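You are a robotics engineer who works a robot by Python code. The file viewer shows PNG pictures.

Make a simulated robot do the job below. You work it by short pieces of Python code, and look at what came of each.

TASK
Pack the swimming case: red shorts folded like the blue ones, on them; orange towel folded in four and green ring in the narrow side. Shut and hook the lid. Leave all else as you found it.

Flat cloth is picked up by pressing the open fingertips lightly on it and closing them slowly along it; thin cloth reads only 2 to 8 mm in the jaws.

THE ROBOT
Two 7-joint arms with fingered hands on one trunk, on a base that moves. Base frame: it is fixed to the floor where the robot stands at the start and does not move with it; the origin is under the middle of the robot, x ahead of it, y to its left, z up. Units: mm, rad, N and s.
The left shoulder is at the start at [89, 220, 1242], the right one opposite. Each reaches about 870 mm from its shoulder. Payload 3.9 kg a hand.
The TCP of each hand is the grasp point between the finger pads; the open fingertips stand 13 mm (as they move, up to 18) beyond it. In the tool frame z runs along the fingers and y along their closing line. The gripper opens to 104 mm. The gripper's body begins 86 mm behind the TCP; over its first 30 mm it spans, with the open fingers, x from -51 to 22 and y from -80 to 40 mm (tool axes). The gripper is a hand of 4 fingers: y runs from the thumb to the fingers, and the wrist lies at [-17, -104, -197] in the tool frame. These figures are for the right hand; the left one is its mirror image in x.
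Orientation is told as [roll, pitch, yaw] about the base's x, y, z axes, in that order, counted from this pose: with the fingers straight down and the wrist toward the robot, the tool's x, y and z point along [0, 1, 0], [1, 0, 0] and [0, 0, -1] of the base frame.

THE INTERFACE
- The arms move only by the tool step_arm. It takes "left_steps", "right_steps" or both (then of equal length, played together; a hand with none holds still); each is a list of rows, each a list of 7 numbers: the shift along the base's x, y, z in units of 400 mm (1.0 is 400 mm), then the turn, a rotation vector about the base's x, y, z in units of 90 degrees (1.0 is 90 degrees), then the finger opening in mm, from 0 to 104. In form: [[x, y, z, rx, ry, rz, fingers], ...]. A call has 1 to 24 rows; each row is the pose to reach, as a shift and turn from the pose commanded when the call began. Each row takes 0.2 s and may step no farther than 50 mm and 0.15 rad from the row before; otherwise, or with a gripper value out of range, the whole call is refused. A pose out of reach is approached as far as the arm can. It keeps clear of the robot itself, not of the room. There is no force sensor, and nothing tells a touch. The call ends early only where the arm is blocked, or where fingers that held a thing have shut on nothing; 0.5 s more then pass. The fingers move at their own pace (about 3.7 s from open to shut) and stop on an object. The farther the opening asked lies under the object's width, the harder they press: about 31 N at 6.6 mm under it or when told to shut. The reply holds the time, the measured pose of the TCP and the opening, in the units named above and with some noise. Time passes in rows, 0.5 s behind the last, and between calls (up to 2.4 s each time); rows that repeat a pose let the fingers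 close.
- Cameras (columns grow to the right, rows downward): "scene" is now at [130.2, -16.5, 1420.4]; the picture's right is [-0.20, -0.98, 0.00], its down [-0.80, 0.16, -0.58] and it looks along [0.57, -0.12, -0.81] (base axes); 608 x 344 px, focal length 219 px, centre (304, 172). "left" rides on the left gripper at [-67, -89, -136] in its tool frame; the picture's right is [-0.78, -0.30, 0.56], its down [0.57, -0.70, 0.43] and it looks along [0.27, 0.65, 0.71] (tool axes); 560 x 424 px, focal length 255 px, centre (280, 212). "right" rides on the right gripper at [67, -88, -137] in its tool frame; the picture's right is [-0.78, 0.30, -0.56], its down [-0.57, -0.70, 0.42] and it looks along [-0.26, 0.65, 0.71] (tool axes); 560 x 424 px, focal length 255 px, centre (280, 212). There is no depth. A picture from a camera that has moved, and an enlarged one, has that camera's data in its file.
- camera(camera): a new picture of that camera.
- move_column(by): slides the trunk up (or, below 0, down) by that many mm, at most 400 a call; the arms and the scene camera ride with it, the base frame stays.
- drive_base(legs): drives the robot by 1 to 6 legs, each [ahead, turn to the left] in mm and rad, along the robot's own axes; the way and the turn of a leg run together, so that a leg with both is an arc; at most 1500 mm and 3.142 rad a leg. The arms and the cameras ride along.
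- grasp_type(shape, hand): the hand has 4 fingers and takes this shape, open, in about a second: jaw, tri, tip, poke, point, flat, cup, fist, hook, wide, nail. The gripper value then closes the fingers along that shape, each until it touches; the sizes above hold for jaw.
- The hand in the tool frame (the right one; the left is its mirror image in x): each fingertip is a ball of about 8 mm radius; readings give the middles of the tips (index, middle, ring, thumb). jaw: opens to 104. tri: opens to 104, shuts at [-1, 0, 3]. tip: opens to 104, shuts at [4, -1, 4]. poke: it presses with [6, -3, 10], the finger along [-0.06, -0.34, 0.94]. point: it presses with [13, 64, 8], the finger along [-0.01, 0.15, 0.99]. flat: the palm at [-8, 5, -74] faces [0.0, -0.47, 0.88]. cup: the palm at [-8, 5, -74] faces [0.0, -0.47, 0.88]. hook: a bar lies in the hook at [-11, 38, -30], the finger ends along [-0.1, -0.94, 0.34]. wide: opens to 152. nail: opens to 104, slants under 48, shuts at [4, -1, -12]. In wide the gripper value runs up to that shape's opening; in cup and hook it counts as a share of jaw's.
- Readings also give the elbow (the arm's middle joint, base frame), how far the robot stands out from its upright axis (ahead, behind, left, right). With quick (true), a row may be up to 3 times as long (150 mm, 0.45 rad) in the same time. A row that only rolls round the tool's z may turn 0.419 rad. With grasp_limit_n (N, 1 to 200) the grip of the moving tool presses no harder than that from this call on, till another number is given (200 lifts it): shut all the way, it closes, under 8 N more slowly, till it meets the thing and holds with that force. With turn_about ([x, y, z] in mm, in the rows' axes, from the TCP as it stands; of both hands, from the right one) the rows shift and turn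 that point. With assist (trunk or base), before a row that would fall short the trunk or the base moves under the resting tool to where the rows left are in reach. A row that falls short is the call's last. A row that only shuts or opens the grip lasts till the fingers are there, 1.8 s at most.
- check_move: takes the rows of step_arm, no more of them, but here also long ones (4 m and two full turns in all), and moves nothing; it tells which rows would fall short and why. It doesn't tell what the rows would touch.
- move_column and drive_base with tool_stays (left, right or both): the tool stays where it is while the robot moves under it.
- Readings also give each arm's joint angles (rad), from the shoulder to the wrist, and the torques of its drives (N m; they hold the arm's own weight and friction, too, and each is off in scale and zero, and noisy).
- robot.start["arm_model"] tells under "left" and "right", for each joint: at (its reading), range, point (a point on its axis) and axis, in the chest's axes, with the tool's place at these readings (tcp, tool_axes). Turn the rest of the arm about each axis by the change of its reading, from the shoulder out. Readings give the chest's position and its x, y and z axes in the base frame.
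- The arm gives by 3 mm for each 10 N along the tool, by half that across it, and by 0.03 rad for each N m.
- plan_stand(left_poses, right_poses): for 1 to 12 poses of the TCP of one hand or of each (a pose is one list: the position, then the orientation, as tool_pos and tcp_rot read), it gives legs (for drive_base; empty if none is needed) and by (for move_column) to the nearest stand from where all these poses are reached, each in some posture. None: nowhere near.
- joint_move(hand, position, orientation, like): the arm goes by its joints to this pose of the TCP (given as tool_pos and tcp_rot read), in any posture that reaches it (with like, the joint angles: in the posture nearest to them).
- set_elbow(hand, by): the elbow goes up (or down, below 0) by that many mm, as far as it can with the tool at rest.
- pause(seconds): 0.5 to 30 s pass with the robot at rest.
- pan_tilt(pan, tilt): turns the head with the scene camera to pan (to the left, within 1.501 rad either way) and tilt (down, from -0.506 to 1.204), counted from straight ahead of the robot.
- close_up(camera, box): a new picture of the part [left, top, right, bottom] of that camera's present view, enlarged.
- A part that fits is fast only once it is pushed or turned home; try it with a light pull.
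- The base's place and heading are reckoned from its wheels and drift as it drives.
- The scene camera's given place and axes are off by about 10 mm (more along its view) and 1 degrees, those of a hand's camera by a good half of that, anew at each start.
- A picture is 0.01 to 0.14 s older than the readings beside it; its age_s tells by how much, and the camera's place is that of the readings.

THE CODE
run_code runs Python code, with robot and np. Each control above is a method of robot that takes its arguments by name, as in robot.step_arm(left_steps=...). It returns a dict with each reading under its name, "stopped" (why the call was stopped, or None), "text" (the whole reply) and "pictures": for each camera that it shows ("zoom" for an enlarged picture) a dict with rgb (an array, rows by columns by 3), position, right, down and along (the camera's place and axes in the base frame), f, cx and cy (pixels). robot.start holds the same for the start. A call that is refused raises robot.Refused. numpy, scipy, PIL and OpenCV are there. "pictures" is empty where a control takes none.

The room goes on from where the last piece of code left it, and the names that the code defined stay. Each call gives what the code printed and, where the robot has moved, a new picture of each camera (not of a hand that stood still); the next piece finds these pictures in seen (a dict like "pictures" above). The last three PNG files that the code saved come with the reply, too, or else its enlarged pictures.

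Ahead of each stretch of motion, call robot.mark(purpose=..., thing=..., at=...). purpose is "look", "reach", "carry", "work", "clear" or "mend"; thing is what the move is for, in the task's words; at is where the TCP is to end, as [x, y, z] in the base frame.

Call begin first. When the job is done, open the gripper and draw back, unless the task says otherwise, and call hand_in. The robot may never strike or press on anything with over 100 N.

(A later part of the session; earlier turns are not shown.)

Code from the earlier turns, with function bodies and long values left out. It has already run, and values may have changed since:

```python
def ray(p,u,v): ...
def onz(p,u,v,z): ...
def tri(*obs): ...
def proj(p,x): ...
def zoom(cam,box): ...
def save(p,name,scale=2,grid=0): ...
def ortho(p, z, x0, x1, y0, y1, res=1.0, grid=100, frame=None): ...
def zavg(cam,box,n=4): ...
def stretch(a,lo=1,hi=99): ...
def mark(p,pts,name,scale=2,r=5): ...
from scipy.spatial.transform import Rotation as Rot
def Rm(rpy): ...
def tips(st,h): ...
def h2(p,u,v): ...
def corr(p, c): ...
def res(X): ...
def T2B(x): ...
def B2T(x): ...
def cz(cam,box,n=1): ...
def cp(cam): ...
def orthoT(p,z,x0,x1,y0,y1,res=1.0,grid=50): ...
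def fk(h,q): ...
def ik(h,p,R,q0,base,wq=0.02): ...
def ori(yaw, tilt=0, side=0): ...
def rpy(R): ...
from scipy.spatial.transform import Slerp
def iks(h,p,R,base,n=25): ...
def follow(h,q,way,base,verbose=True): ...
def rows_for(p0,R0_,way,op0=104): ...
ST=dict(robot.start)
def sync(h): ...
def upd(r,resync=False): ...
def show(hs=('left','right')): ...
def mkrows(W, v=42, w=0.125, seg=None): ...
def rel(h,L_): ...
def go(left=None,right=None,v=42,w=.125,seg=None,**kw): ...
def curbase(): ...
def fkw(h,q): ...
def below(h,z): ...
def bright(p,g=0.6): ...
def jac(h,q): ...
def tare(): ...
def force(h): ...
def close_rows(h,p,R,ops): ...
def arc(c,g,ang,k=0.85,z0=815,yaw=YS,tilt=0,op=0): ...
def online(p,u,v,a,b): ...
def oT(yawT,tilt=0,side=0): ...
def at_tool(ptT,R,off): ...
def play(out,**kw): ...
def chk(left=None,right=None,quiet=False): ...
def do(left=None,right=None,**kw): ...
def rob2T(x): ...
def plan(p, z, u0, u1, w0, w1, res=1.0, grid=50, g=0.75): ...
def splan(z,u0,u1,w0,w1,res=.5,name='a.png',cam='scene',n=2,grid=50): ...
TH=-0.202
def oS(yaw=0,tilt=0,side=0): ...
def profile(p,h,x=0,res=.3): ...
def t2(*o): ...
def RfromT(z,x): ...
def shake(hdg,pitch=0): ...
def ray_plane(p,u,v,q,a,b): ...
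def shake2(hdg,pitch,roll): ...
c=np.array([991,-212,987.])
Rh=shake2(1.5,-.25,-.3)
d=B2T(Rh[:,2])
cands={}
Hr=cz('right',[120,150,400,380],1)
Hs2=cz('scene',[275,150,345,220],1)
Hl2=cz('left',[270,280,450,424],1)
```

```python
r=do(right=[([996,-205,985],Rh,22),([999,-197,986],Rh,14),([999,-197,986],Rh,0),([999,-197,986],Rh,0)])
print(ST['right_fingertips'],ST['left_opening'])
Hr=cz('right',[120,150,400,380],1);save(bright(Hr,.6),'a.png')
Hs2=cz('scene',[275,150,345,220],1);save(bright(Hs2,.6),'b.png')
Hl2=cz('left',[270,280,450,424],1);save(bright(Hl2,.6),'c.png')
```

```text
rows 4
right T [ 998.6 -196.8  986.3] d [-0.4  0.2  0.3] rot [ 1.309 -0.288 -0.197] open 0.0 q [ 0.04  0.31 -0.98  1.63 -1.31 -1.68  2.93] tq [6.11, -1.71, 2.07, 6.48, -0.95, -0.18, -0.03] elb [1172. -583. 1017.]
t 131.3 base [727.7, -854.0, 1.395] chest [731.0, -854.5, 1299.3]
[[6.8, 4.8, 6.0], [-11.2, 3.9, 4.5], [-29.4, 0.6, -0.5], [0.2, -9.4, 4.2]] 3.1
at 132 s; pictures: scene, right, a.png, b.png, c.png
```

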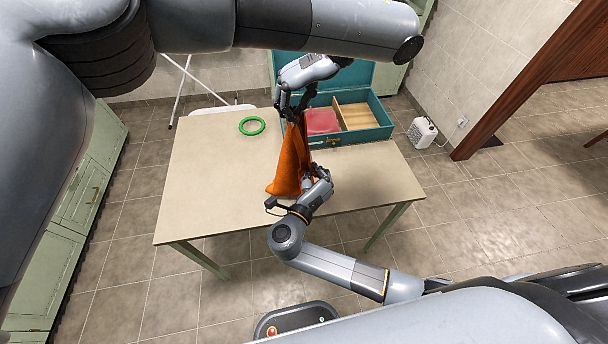

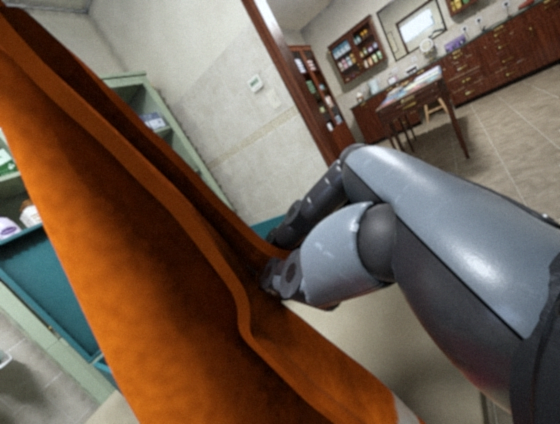

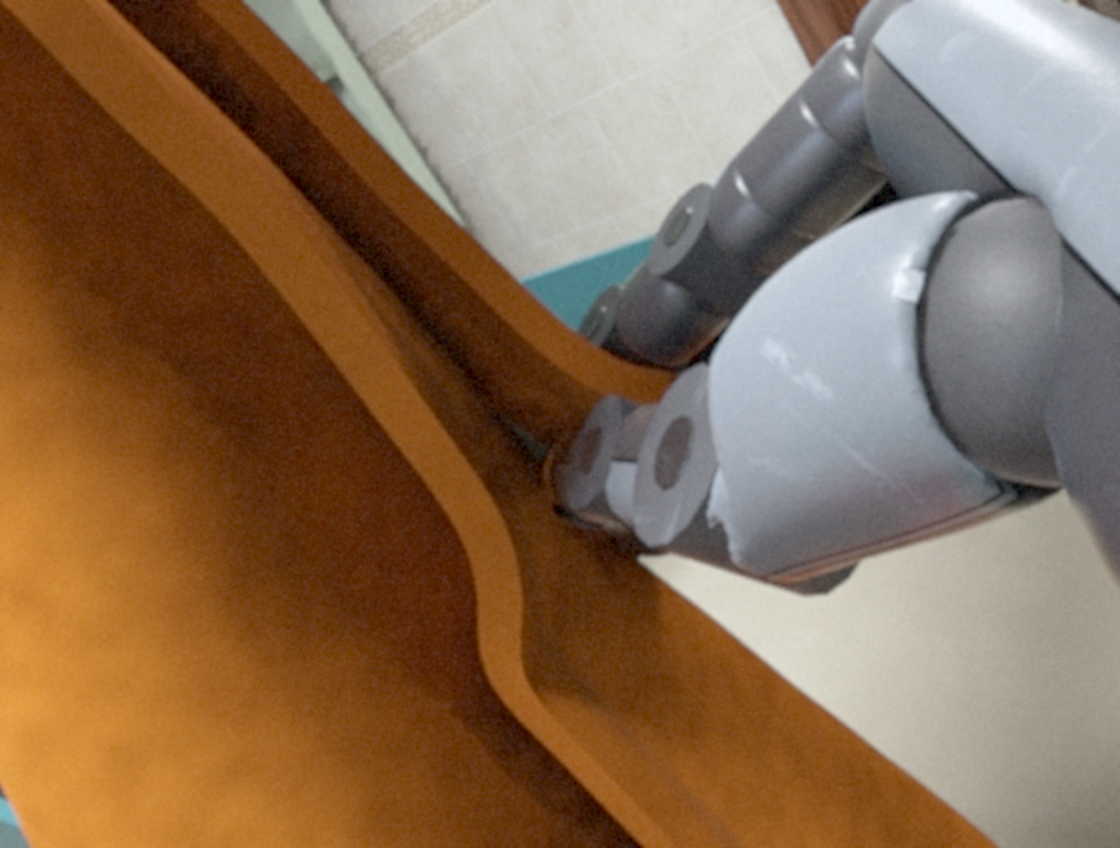

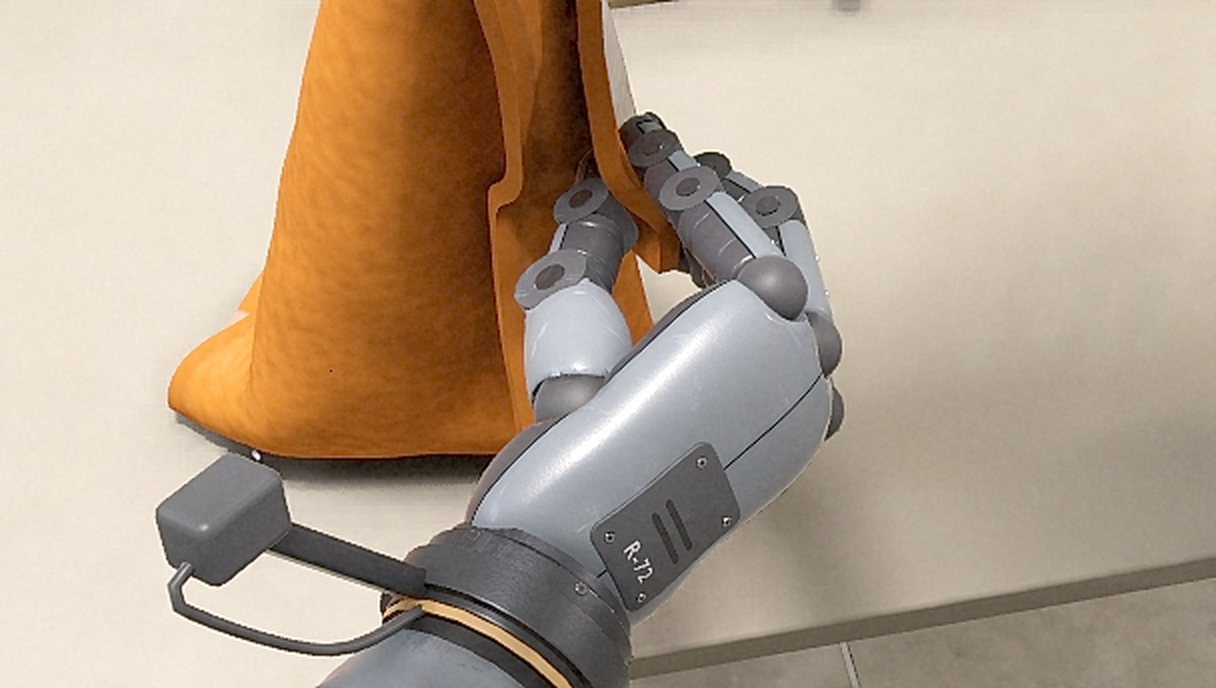

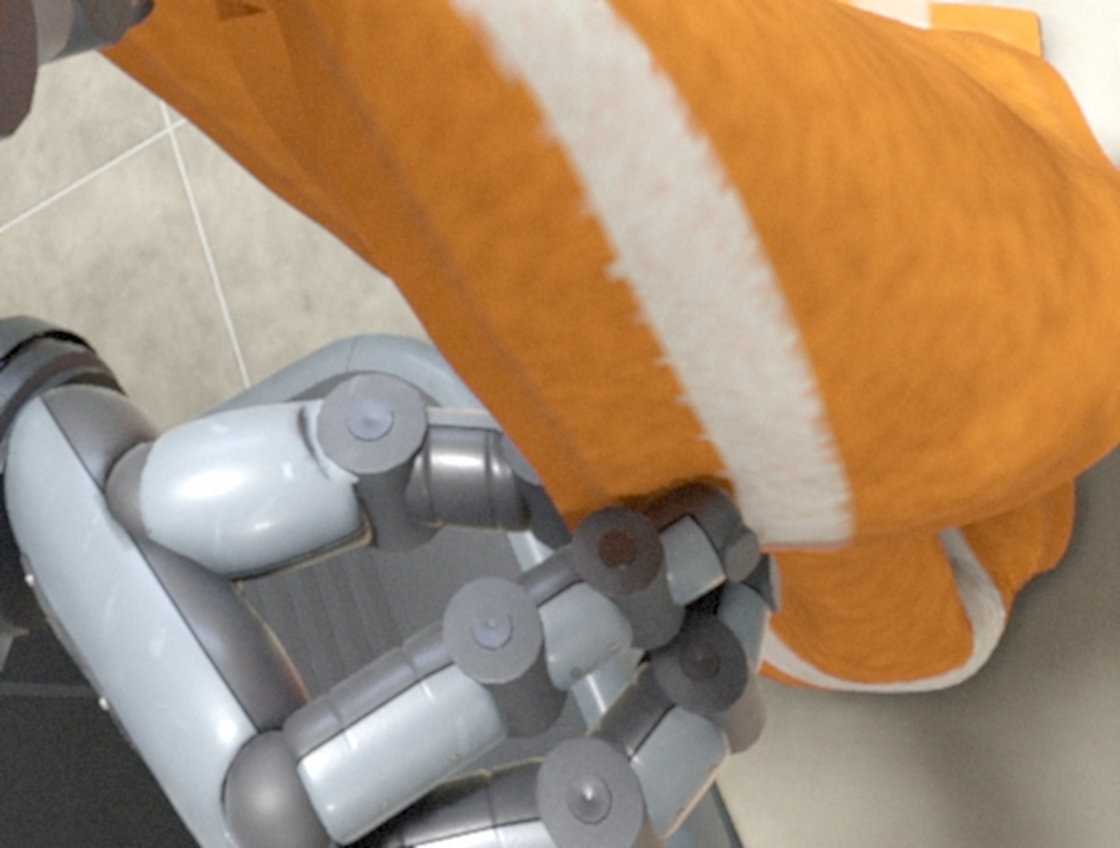

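```python
Rf=oS(0,.15)
sl=Slerp([0,1],Rot.from_matrix([Rh,Rf]))
WL=[([900,-165,1180],oS(.95,.1),0),([800,-150,1195],oS(.35,.12),0),([690,-130,1225],Rf,0)]
WR=[([1012,-180,1020],sl(.35).as_matrix(),0),([983,-158,1110],sl(.72).as_matrix(),0),([893,-130,1225],Rf,0)]
out=mkrows({'left':WL,'right':WR},v=32,w=.11)
print([round(float(np.linalg.norm(a[0]-b[0]))) for a,b in zip(out['left'],out['right'])])
print([round(float(np.linalg.norm(a[0]+a[1]@[-67,-89,-136]-b[0]-b[1]@[67,-88,-137]))) for a,b in zip(out['left'],out['right'])])
chk(left=WL,right=WR)
```

```text
[196, 196, 196, 196, 196, 196, 196, 196, 196, 197, 199, 202, 205, 205, 204, 203, 203]
[350, 336, 320, 302, 283, 263, 242, 217, 192, 166, 140, 117, 98, 82, 70, 65, 69]
15 rows; ['every row is in reach']
at 132 s; pictures: scene
```

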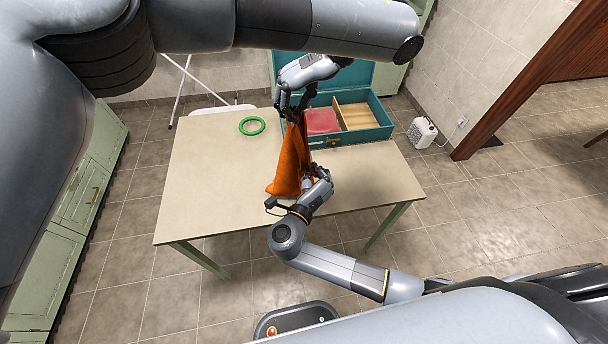

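```python
robot.mark(purpose='work',thing='orange towel',at=T2B([893,-130,1225]).tolist())
r=play(out);show()
Hs=cz('scene',[110,20,400,250],1);save(bright(Hs,.65),'a.png')
```

```text
left T [ 690.3 -129.6 1225.1] d [0.3 0.4 0.1] rot [-0.004 -0.152  1.373] open 1.8 q [ 2.08  1.56 -1.97  2.34  1.07 -0.95  1.38] tq [9.8, -0.24, 9.39, -2.35, -1.38, 0.4, -0.22] elb [ 427. -510. 1451.]
right T [ 892.2 -129.9 1224.7] d [-0.8  0.1 -0.3] rot [ 0.002 -0.148  1.369] open 0.0 q [ 0.97  0.43 -0.66  2.06  0.37 -1.95  1.07] tq [15.71, 1.42, 6.42, 3.29, -0.99, 0.51, 0.06] elb [1159. -345. 1174.]
t 136.4 base [727.7, -854.0, 1.395] chest [731.3, -854.5, 1298.9]
at 137 s; pictures: scene, right, left, a.png
```

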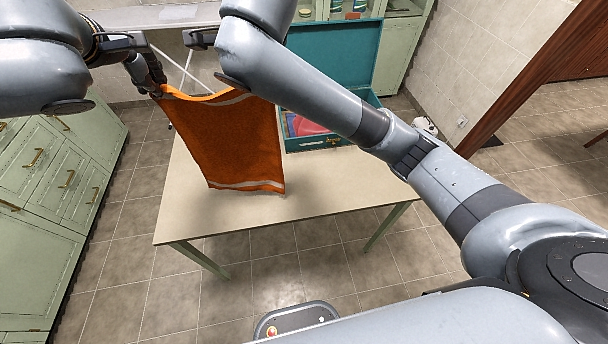

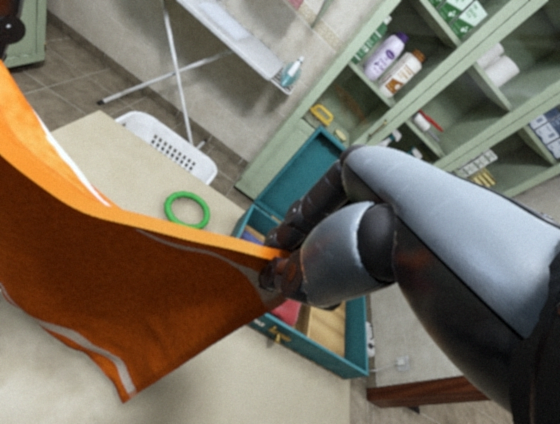

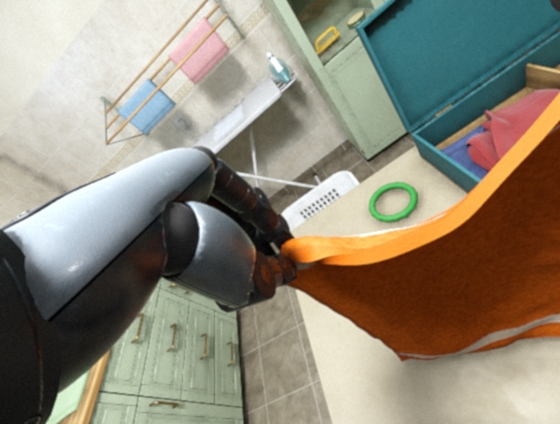

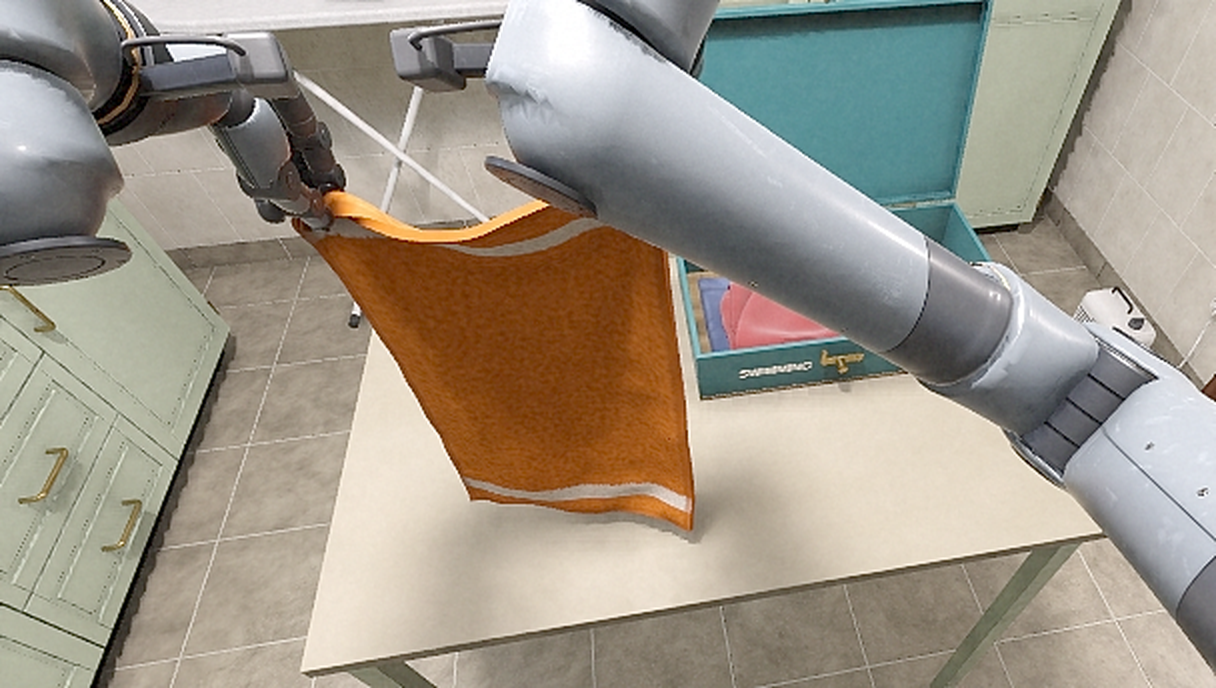

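```python
Hs=cz('scene',[190,140,310,210],1);save(bright(Hs,.65),'a.png')
Hr=cz('right',[0,150,320,424],1);save(bright(Hr,.65),'b.png')
Hl=cz('left',[250,170,560,400],1);save(bright(Hl,.65),'c.png')
```

```text
at 139 s; pictures: a.png, b.png, c.png
```

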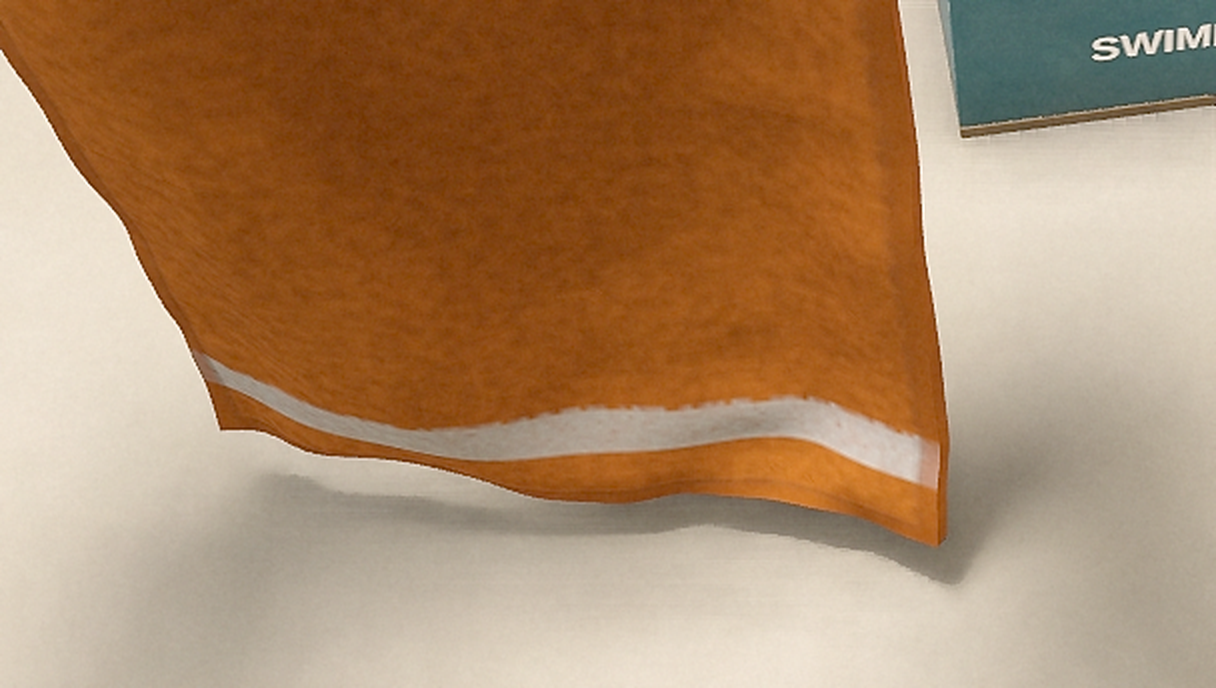

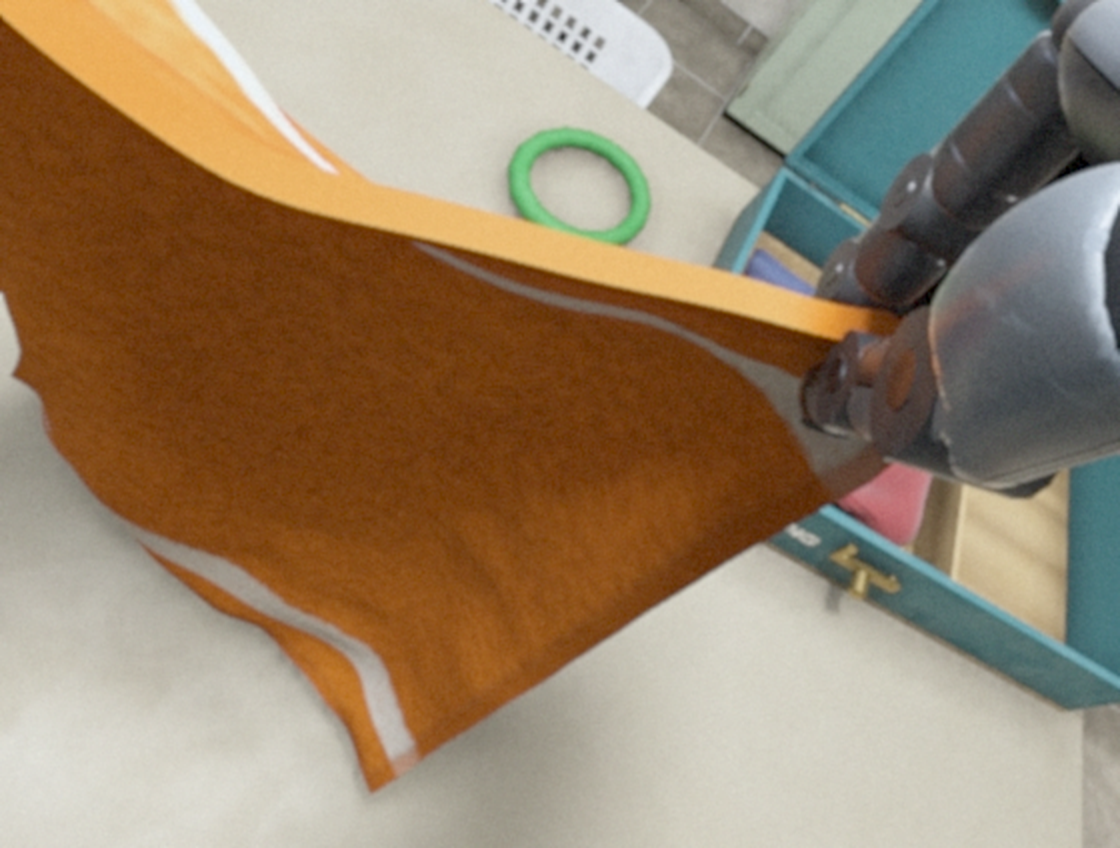

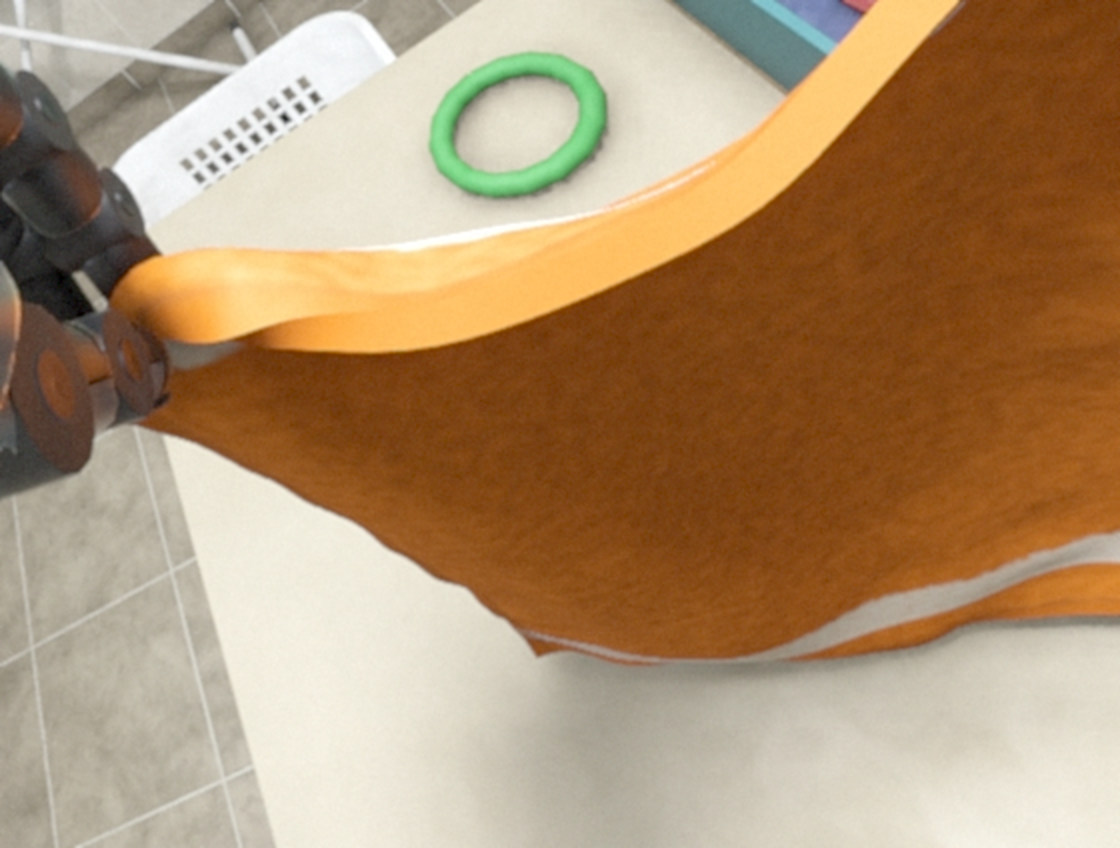

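```python
print('low L',t2((Hs,219,429),(Hr,13,375),(Hl,538,657)),'low R',t2((Hs,940,546),(Hr,372,793)))
print('case corner',B2T(onz(Hs,961/2,139/2,799)).round())
print(B2T(list(ST['robot x, y, heading'][:2])+[0]))
def pair(w,z,tilt,uc=790,sp=212,op=0,dl=(0,0,0),dr=(0,0,0)):
    return (np.array([uc-sp/2,w,z])+dl,oS(0,tilt),op),(np.array([uc+sp/2,w,z])+dr,oS(0,tilt),op)
def both(lst): return dict(left=[a for a,b in lst],right=[b for a,b in lst])
chk(**both([pair(-190,1210,0),pair(-170,1170,0),pair(-50,1070,.1),pair(70,1010,.3),pair(20,990,.3),pair(-80,900,.4),pair(-130,830,.5)]))
chk(**both([pair(-210,1205,-.1)]))
```

```text
low L (array([ 666., -100.,  846.]), [0.5, 2.2, 1.8]) low R (array([ 908., -184.,  831.]), [1.9, 1.9])
case corner [945.  26. 799.]
[ 884.241 -690.638    0.   ]
21 rows; ['every row is in reach']
2 rows; ['every row is in reach']
at 139 s; pictures: scene
```

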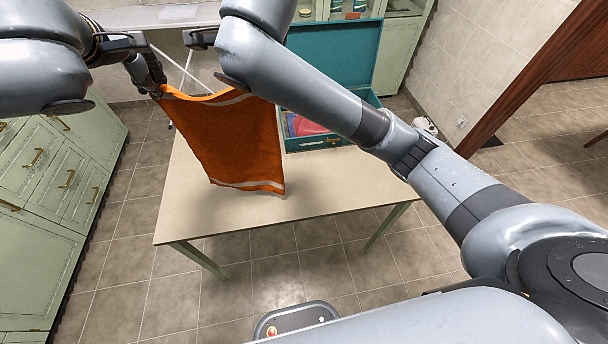

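```python
dl=(0,0,-12)
robot.mark(purpose='work',thing='orange towel',at=T2B([896,70,1000]).tolist())
r=do(**both([pair(-185,1218,0,dl=dl),pair(-178,1192,0,dl=dl),pair(-120,1168,0,dl=dl),pair(-45,1110,.1,dl=dl)]),v=22)
Hs=cz('scene',[170,110,330,230],1);save(bright(Hs,.65),'a.png')
```

```text
rows 13
left T [ 684.2  -45.3 1097.8] d [ 0.2 -0.3 -0.2] rot [-0.002 -0.1    1.37 ] open 1.4 q [ 1.81  1.24 -2.06  1.96  0.85 -0.71  1.52] tq [13.65, 3.08, 9.97, -1.5, -1.14, 0.22, -0.23] elb [ 465. -422. 1419.]
right T [ 894.6  -45.4 1110.3] d [-1.4 -0.4  0.3] rot [ 0.    -0.098  1.374] open 0.0 q [ 1.1   0.68 -1.06  1.79  0.58 -1.45  1.28] tq [17.21, 3.98, 9.06, 2.5, -1.25, 0.24, 0.04] elb [1211. -339. 1228.]
t 142.5 base [727.7, -854.0, 1.395] chest [730.7, -855.1, 1299.7]
at 143 s; pictures: scene, right, left, a.png
```

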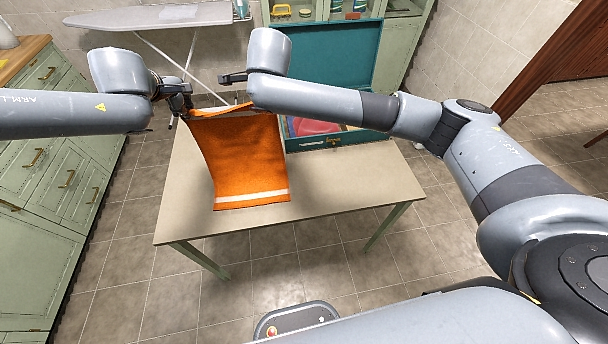

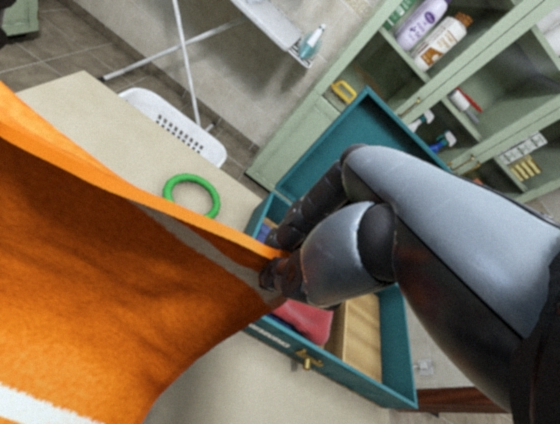

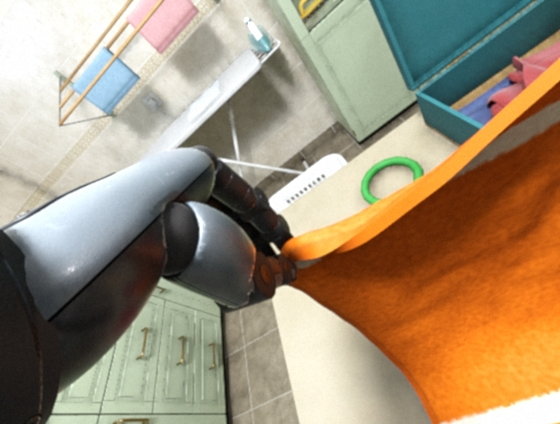

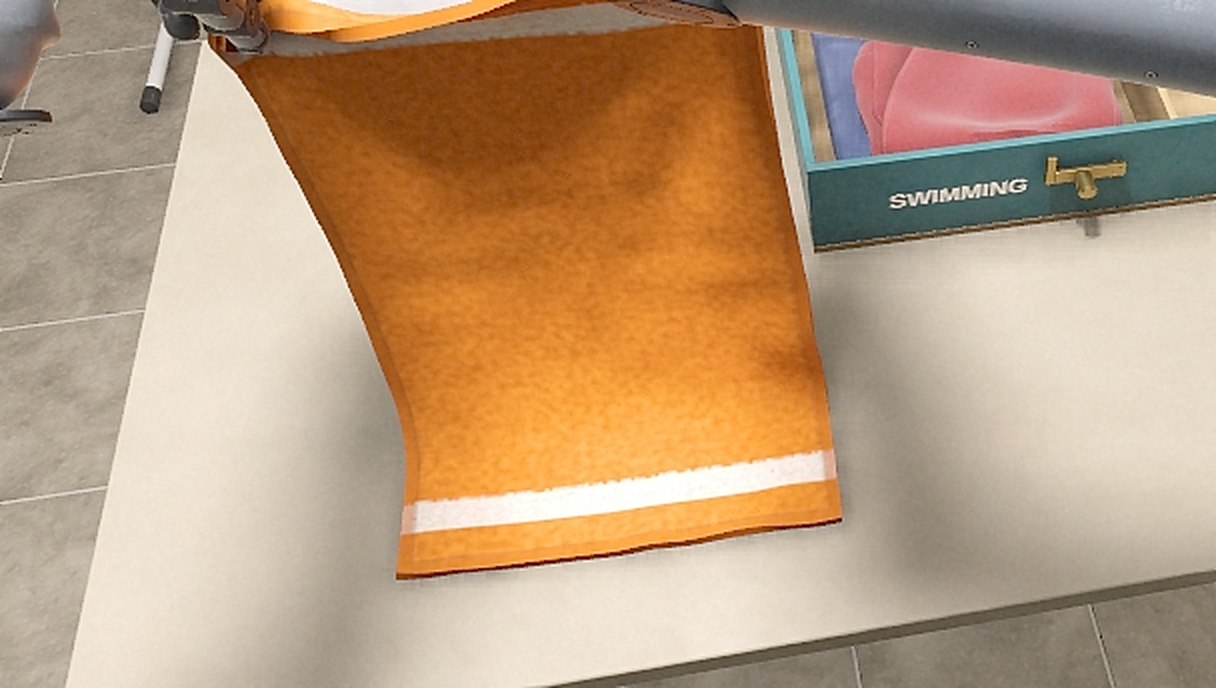

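```python
print(B2T(onz(Hs,396/2,580/2,799)).round(),B2T(onz(Hs,843/2,522/2,799)).round())
splan(801,560,1000,-280,150,res=.45);
```

```text
[ 664. -183.  799.] [ 933. -192.  799.]
at 146 s; pictures: a.png
```

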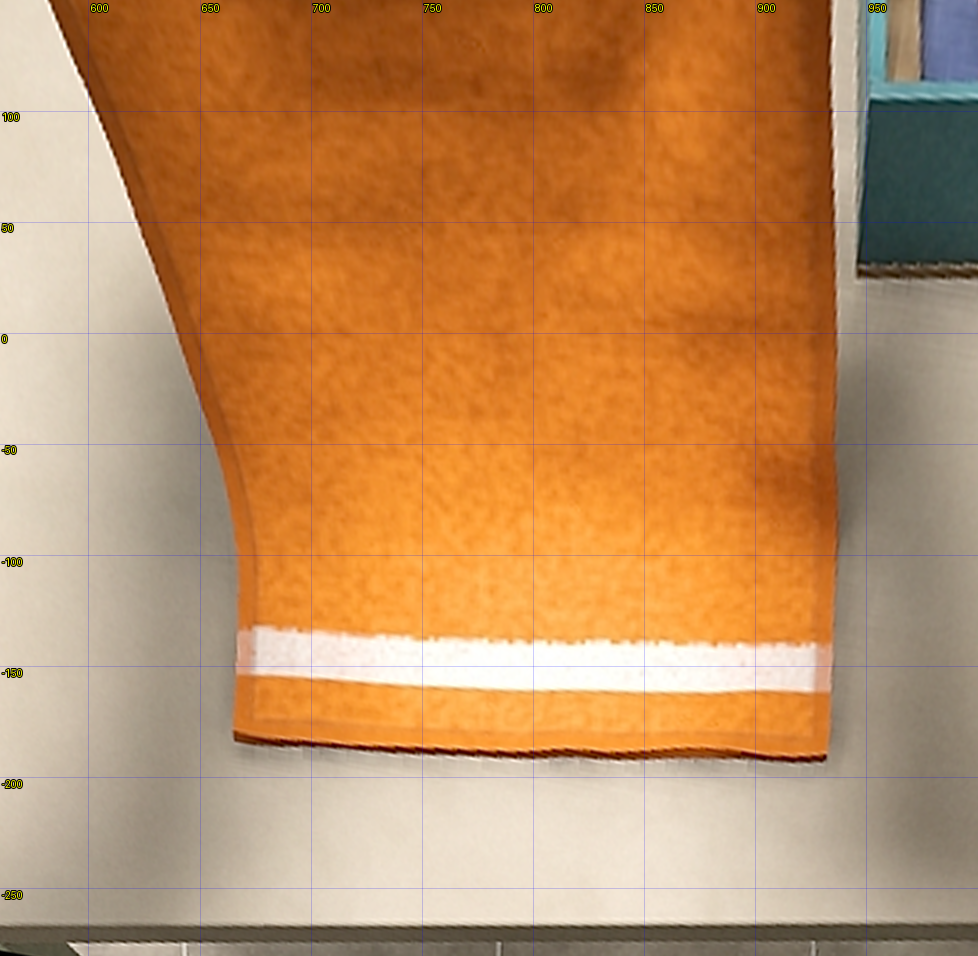

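```python
robot.mark(purpose='work',thing='orange towel',at=T2B([905,-165,826]).tolist())
kw=dict(uc=797,sp=219)
r=do(**both([pair(15,1030,.2,dl=(0,0,-12),**kw),pair(28,995,.3,dl=(0,3,-12),**kw),pair(-20,972,.4,dl=(0,6,-11),**kw),pair(-85,938,.55,dl=(0,10,-8),**kw),pair(-140,875,.7,dl=(0,13,-4),**kw)]),v=22)
Hs=cz('scene',[170,130,330,240],1);save(bright(Hs,.65),'a.png')
```

```text
rows 18
left T [ 687.9 -127.9  871.4] d [ 0.4 -0.9  0.4] rot [ 0.    -0.698  1.365] open 1.3 q [ 0.86  1.   -1.88  1.65 -0.79 -1.14  2.48] tq [10.04, 7.79, 6.9, 1.38, -0.1, -1.05, -0.34] elb [ 454. -442. 1199.]
right T [ 904.1 -141.1  875.1] d [-2.4 -1.1  0.1] rot [ 0.    -0.702  1.372] open 0.0 q [ 0.58  0.59 -1.5   1.55 -0.79 -1.26  2.04] tq [10.41, 2.67, 5.78, 3.32, -0.64, -1.34, -0.03] elb [1225. -443. 1090.]
t 149.9 base [727.7, -854.0, 1.395] chest [730.8, -854.5, 1298.8]
at 150 s; pictures: scene, right, left, a.png
```

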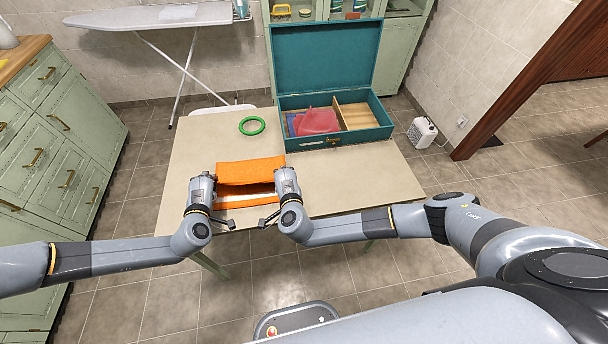

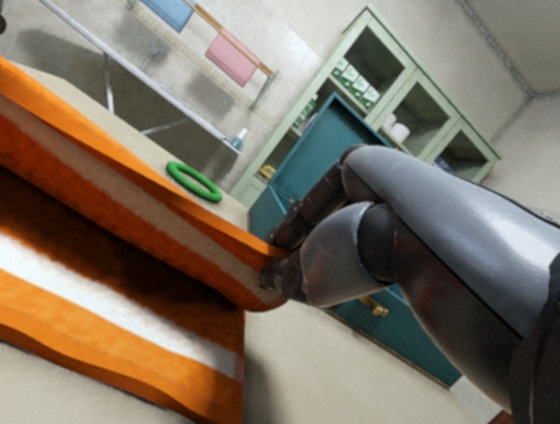

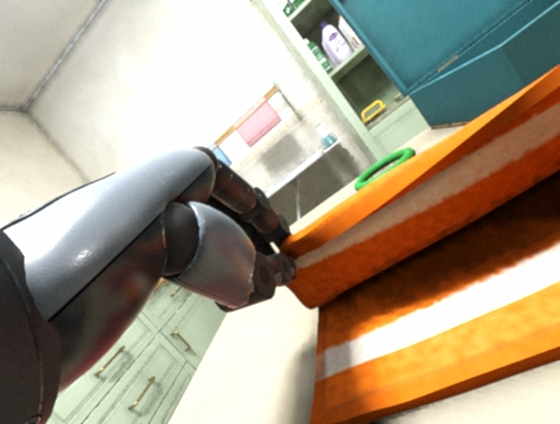

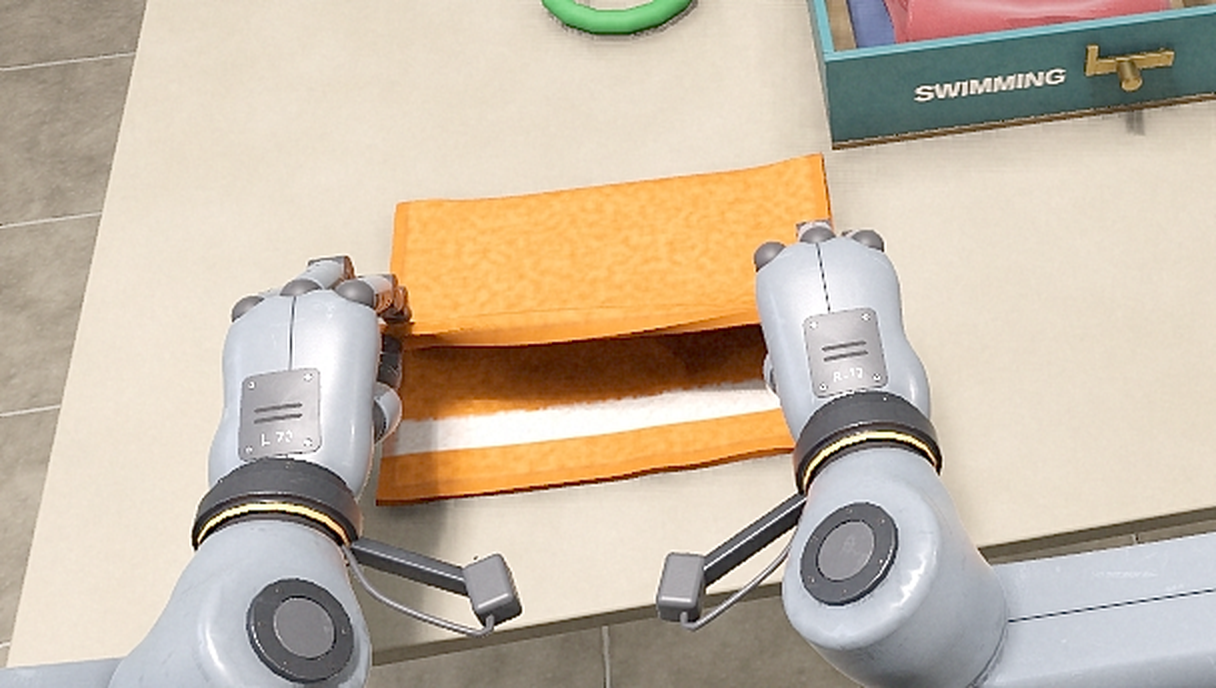

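```python
kw=dict(uc=796,sp=214)
r=do(**both([pair(-157,848,.77,dl=(0,11,-2),**kw),pair(-166,826,.8,dl=(0,10,0),**kw)]),v=14)
splan(808,600,1000,-280,100,res=.4);
```

```text
rows 5
left T [ 689.4 -155.8  826.1] d [0.4 0.2 0.1] rot [ 0.003 -0.799  1.359] open 1.2 q [ 0.75  0.87 -1.91  1.46 -0.93 -1.28  2.6 ] tq [9.83, 6.7, 6.07, 2.37, -0.25, -1.01, -0.27] elb [ 474. -449. 1158.]
right T [ 902.9 -165.2  826.5] d [-0.1  0.8  0.5] rot [-0.005 -0.794  1.372] open 0.0 q [ 0.51  0.48 -1.57  1.34 -0.97 -1.31  2.21] tq [9.7, 1.47, 4.73, 4.14, -0.56, -1.01, 0.01] elb [1201. -460. 1068.]
t 152.1 base [727.7, -854.0, 1.395] chest [730.7, -854.5, 1299.7]
at 152 s; pictures: scene, right, left, a.png
```

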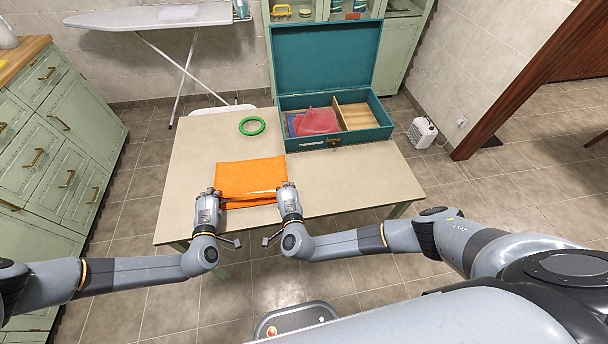

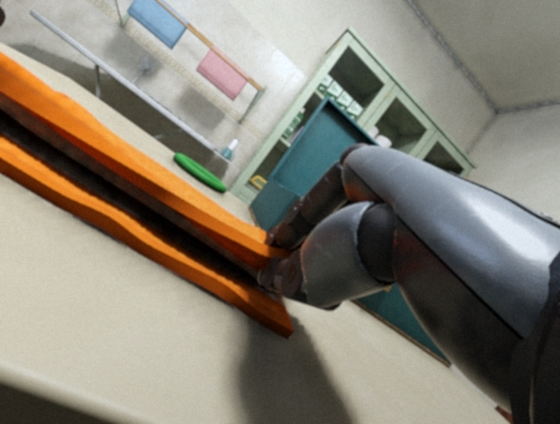

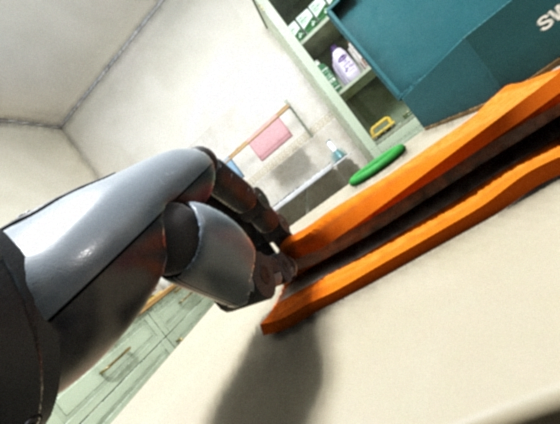

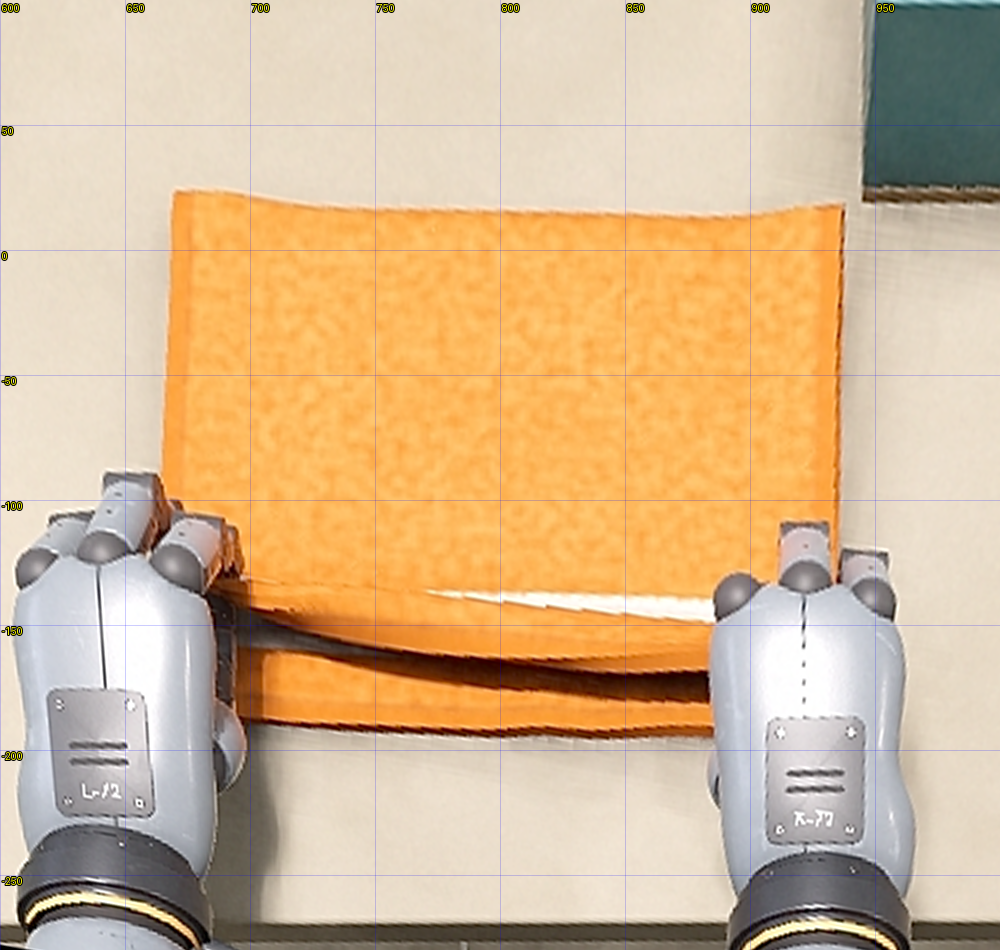

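```python
r=do(**both([pair(-168,828,.8,dl=(0,6,0),**kw),pair(-168,830,.8,dl=(0,6,0),op=18,**kw)]),seg=[1,1])
robot.mark(purpose='clear',thing='orange towel',at=T2B([1010,-200,930]).tolist())
WL=[([689,-163,831],oS(0,.8),20),([685,-205,838],oS(0,.8),20),([640,-230,890],oS(0,.6),40),([560,-200,950],oS(0,.3),56)]
WR=[([903,-169,831],oS(0,.8),20),([907,-211,838],oS(0,.8),20),([950,-230,890],oS(.1,.6),40),([1010,-190,940],oS(.4,.3),56)]
r=do(left=WL,right=WR,seg=[1,3,2,3])
splan(808,600,1000,-280,100,res=.4);
```

```text
rows 2
left T [ 688.9 -162.   829.7] d [-0.1  0.  -0.3] rot [ 0.005 -0.799  1.359] open 19.0 q [ 0.74  0.89 -1.91  1.49 -0.94 -1.3   2.59] tq [9.27, 5.0, 6.22, 3.19, -0.58, -0.72, -0.26] elb [ 470. -452. 1160.]
right T [ 902.3 -168.   830.3] d [-0.7  0.   0.3] rot [-0.007 -0.796  1.372] open 19.4 q [ 0.51  0.49 -1.57  1.35 -0.97 -1.32  2.2 ] tq [9.87, -0.03, 4.76, 4.29, -0.75, -0.78, 0.02] elb [1203. -461. 1068.]
t 153.6 base [727.7, -854.0, 1.395] chest [730.7, -854.5, 1299.7]
rows 9
left T [ 559.8 -200.   949.8] d [-0.2  0.  -0.2] rot [-0.001 -0.3    1.368] open 55.8 q [ 1.05  1.68 -1.96  2.11 -0.56 -0.6   2.29] tq [6.62, 6.39, 7.61, 2.18, -0.47, -0.47, -0.22] elb [ 382. -551. 1343.]
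right T [1009.4 -189.8  940.6] d [-0.6  0.2  0.6] rot [-0.002 -0.298  1.769] open 53.8 q [ 0.75  1.32 -1.54  2.16 -0.33 -0.68  1.74] tq [9.85, 5.58, 6.84, 3.5, -0.74, -0.22, 0.09] elb [1361. -472. 1250.]
t 156.0 base [727.7, -854.0, 1.395] chest [730.3, -854.7, 1298.9]
at 156 s; pictures: scene, right, left, a.png
```

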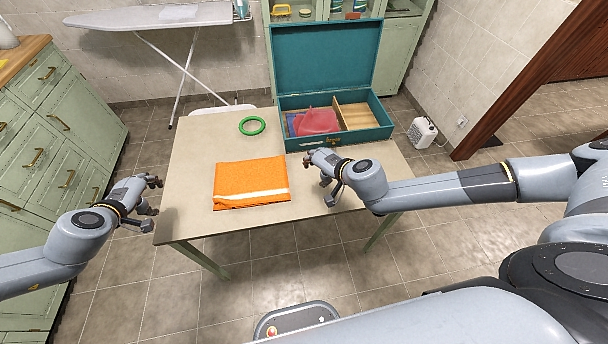

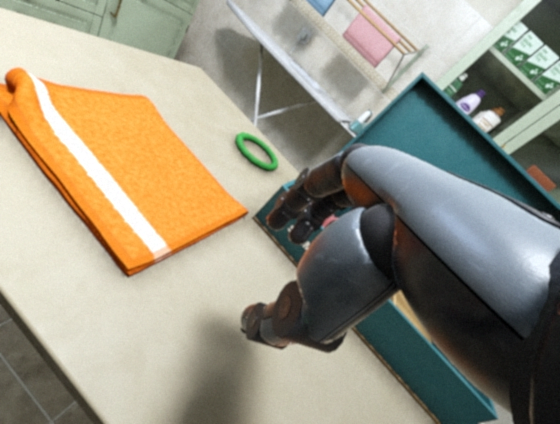

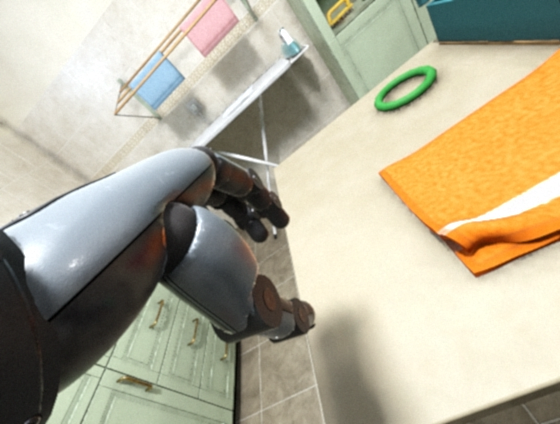

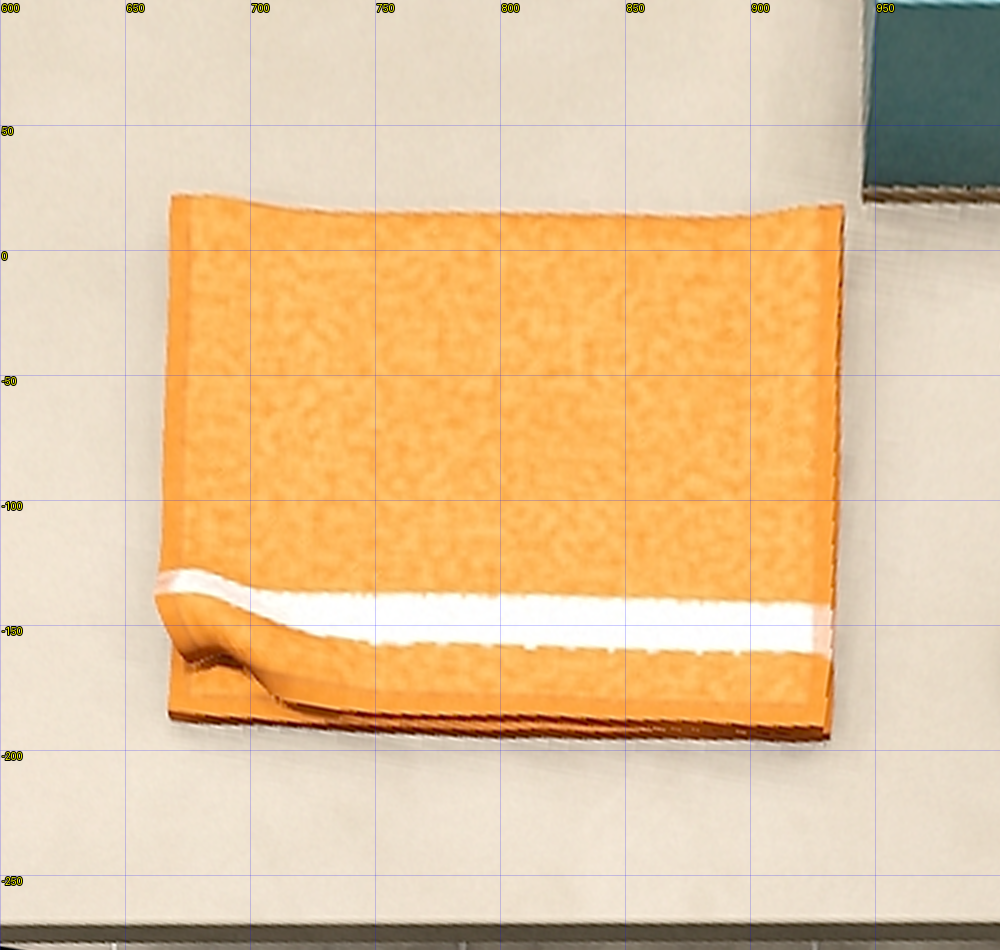

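```python
save(bright(cz('left',[410,190,560,300],3),.9),'a.png')
def baseT(u,w,z,h=0):
    p=T2B([u,w,0]);return (p[0],p[1],TH+np.pi/2+h,z)
qr=np.array(ST['right_joint angles']);ql=np.array(ST['left_joint angles'])
R90=oS(np.pi/2-.03)
for b in (baseT(1100,-520,1230),baseT(1120,-510,1200)):
    print(np.round(b,2))
    follow('right',qr,[(T2B([830,-88,900]),R90),(T2B([800,-88,814]),R90),(T2B([830,-80,1000]),R90),(T2B([1200,60,1040]),R90),(T2B([1440,160,980]),oS(np.pi/2)),(T2B([1340,160,900]),oS(np.pi/2)),(T2B([1262,160,840]),oS(np.pi/2,-.1))],b)
    follow('left',ql,[(T2B([685,-165,830]),oS(0,-.2)),(T2B([815,150,810]),oS(0,.1)),(T2B([1000,100,960]),oS(-.3,.1)),(T2B([1305,110,850]),oS(-.5,.1))],b)
```

```text
[ 973.31 -730.12    1.37 1230.  ]
right [830. -88. 900.] err 0 [ 2.08 -0.04 -2.29  1.46  1.06  0.2   1.15] elbow [1169. -191. 1333.]
right [800. -88. 814.] err 0 [ 1.86 -0.29 -2.44  1.12  1.08  0.24  1.18] elbow [1134. -203. 1245.]
right [ 830.  -80. 1000.] err 0 [ 2.39  0.01 -2.35  1.53  1.04  0.4   1.37] elbow [1160. -235. 1408.]
right [1200.   60. 1040.] err 0 [ 2.1   0.91 -2.55  1.54  0.18  0.82  1.35] elbow [1428. -207. 1403.]
right [1440.  160.  980.] err 9 [ 1.39  0.74 -2.55  0.24  0.33  1.56  1.08] elbow [1442. -170. 1208.]
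right [1340.  160.  900.] err 6 [ 1.34  0.57 -2.51  0.3   0.34  1.37  1.12] elbow [1403. -160. 1178.]
right [1262.  160.  840.] err 1 [ 1.29  0.38 -2.55  0.24  0.3   1.21  1.23] elbow [1357. -159. 1147.]
left [ 685. -165.  830.] err 0 [ 1.05  1.95 -2.1   2.21  0.2  -0.31  1.48] elbow [ 598. -439. 1312.]
left [815. 150. 810.] err 0 [ 1.14  1.08 -1.85  1.45  0.3  -0.42  1.73] elbow [ 675. -230. 1197.]
left [1000.  100.  960.] err 0 [ 1.56  1.11 -1.91  1.96  0.61 -0.65  1.5 ] elbow [ 698. -210. 1293.]
left [1305.  110.  850.] err 0 [ 1.44  0.08 -1.87  1.04  0.77 -0.6   1.42] elbow [ 957. -158. 1178.]
[ 994.91 -724.33    1.37 1200.  ]
right [830. -88. 900.] err 0 [ 1.74  0.13 -1.74  1.5   1.6  -0.45  0.21] elbow [1249. -143. 1241.]
right [800. -88. 814.] err 0 [ 1.57 -0.1  -1.8   1.18  1.61 -0.42  0.07] elbow [1205. -165. 1172.]
right [ 830.  -80. 1000.] err 0 [ 1.84  0.24 -1.55  1.55  1.75 -0.63  0.11] elbow [1268. -144. 1284.]
right [1200.   60. 1040.] err 0 [ 1.53  1.12 -1.35  1.73  2.18 -1.02 -0.76] elbow [1521. -201. 1273.]
right [1440.  160.  980.] err 0 [ 1.37  0.89 -1.24  0.66  2.24 -1.53 -1.54] elbow [1481. -167. 1217.]
right [1340.  160.  900.] err 0 [ 1.29  0.81 -1.29  0.88  2.23 -1.26 -1.41] elbow [1470. -163. 1185.]
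right [1262.  160.  840.] err 0 [ 1.29  0.62 -1.39  0.86  2.12 -1.11 -1.28] elbow [1422. -147. 1162.]
left [ 685. -165.  830.] err 0 [ 0.85  2.08 -1.86  2.29  0.43 -0.28  1.26] elbow [ 628. -455. 1307.]
left [815. 150. 810.] err 0 [ 1.04  1.2  -1.65  1.58  0.42 -0.48  1.5 ] elbow [ 670. -248. 1170.]
left [1000.  100.  960.] err 0 [ 1.39  1.23 -1.65  2.05  0.72 -0.76  1.28] elbow [ 687. -226. 1244.]
left [1305.  110.  850.] err 0 [ 1.37  0.23 -1.68  1.25  0.67 -0.75  1.34] elbow [ 933. -140. 1144.]
at 156 s; pictures: a.png
```

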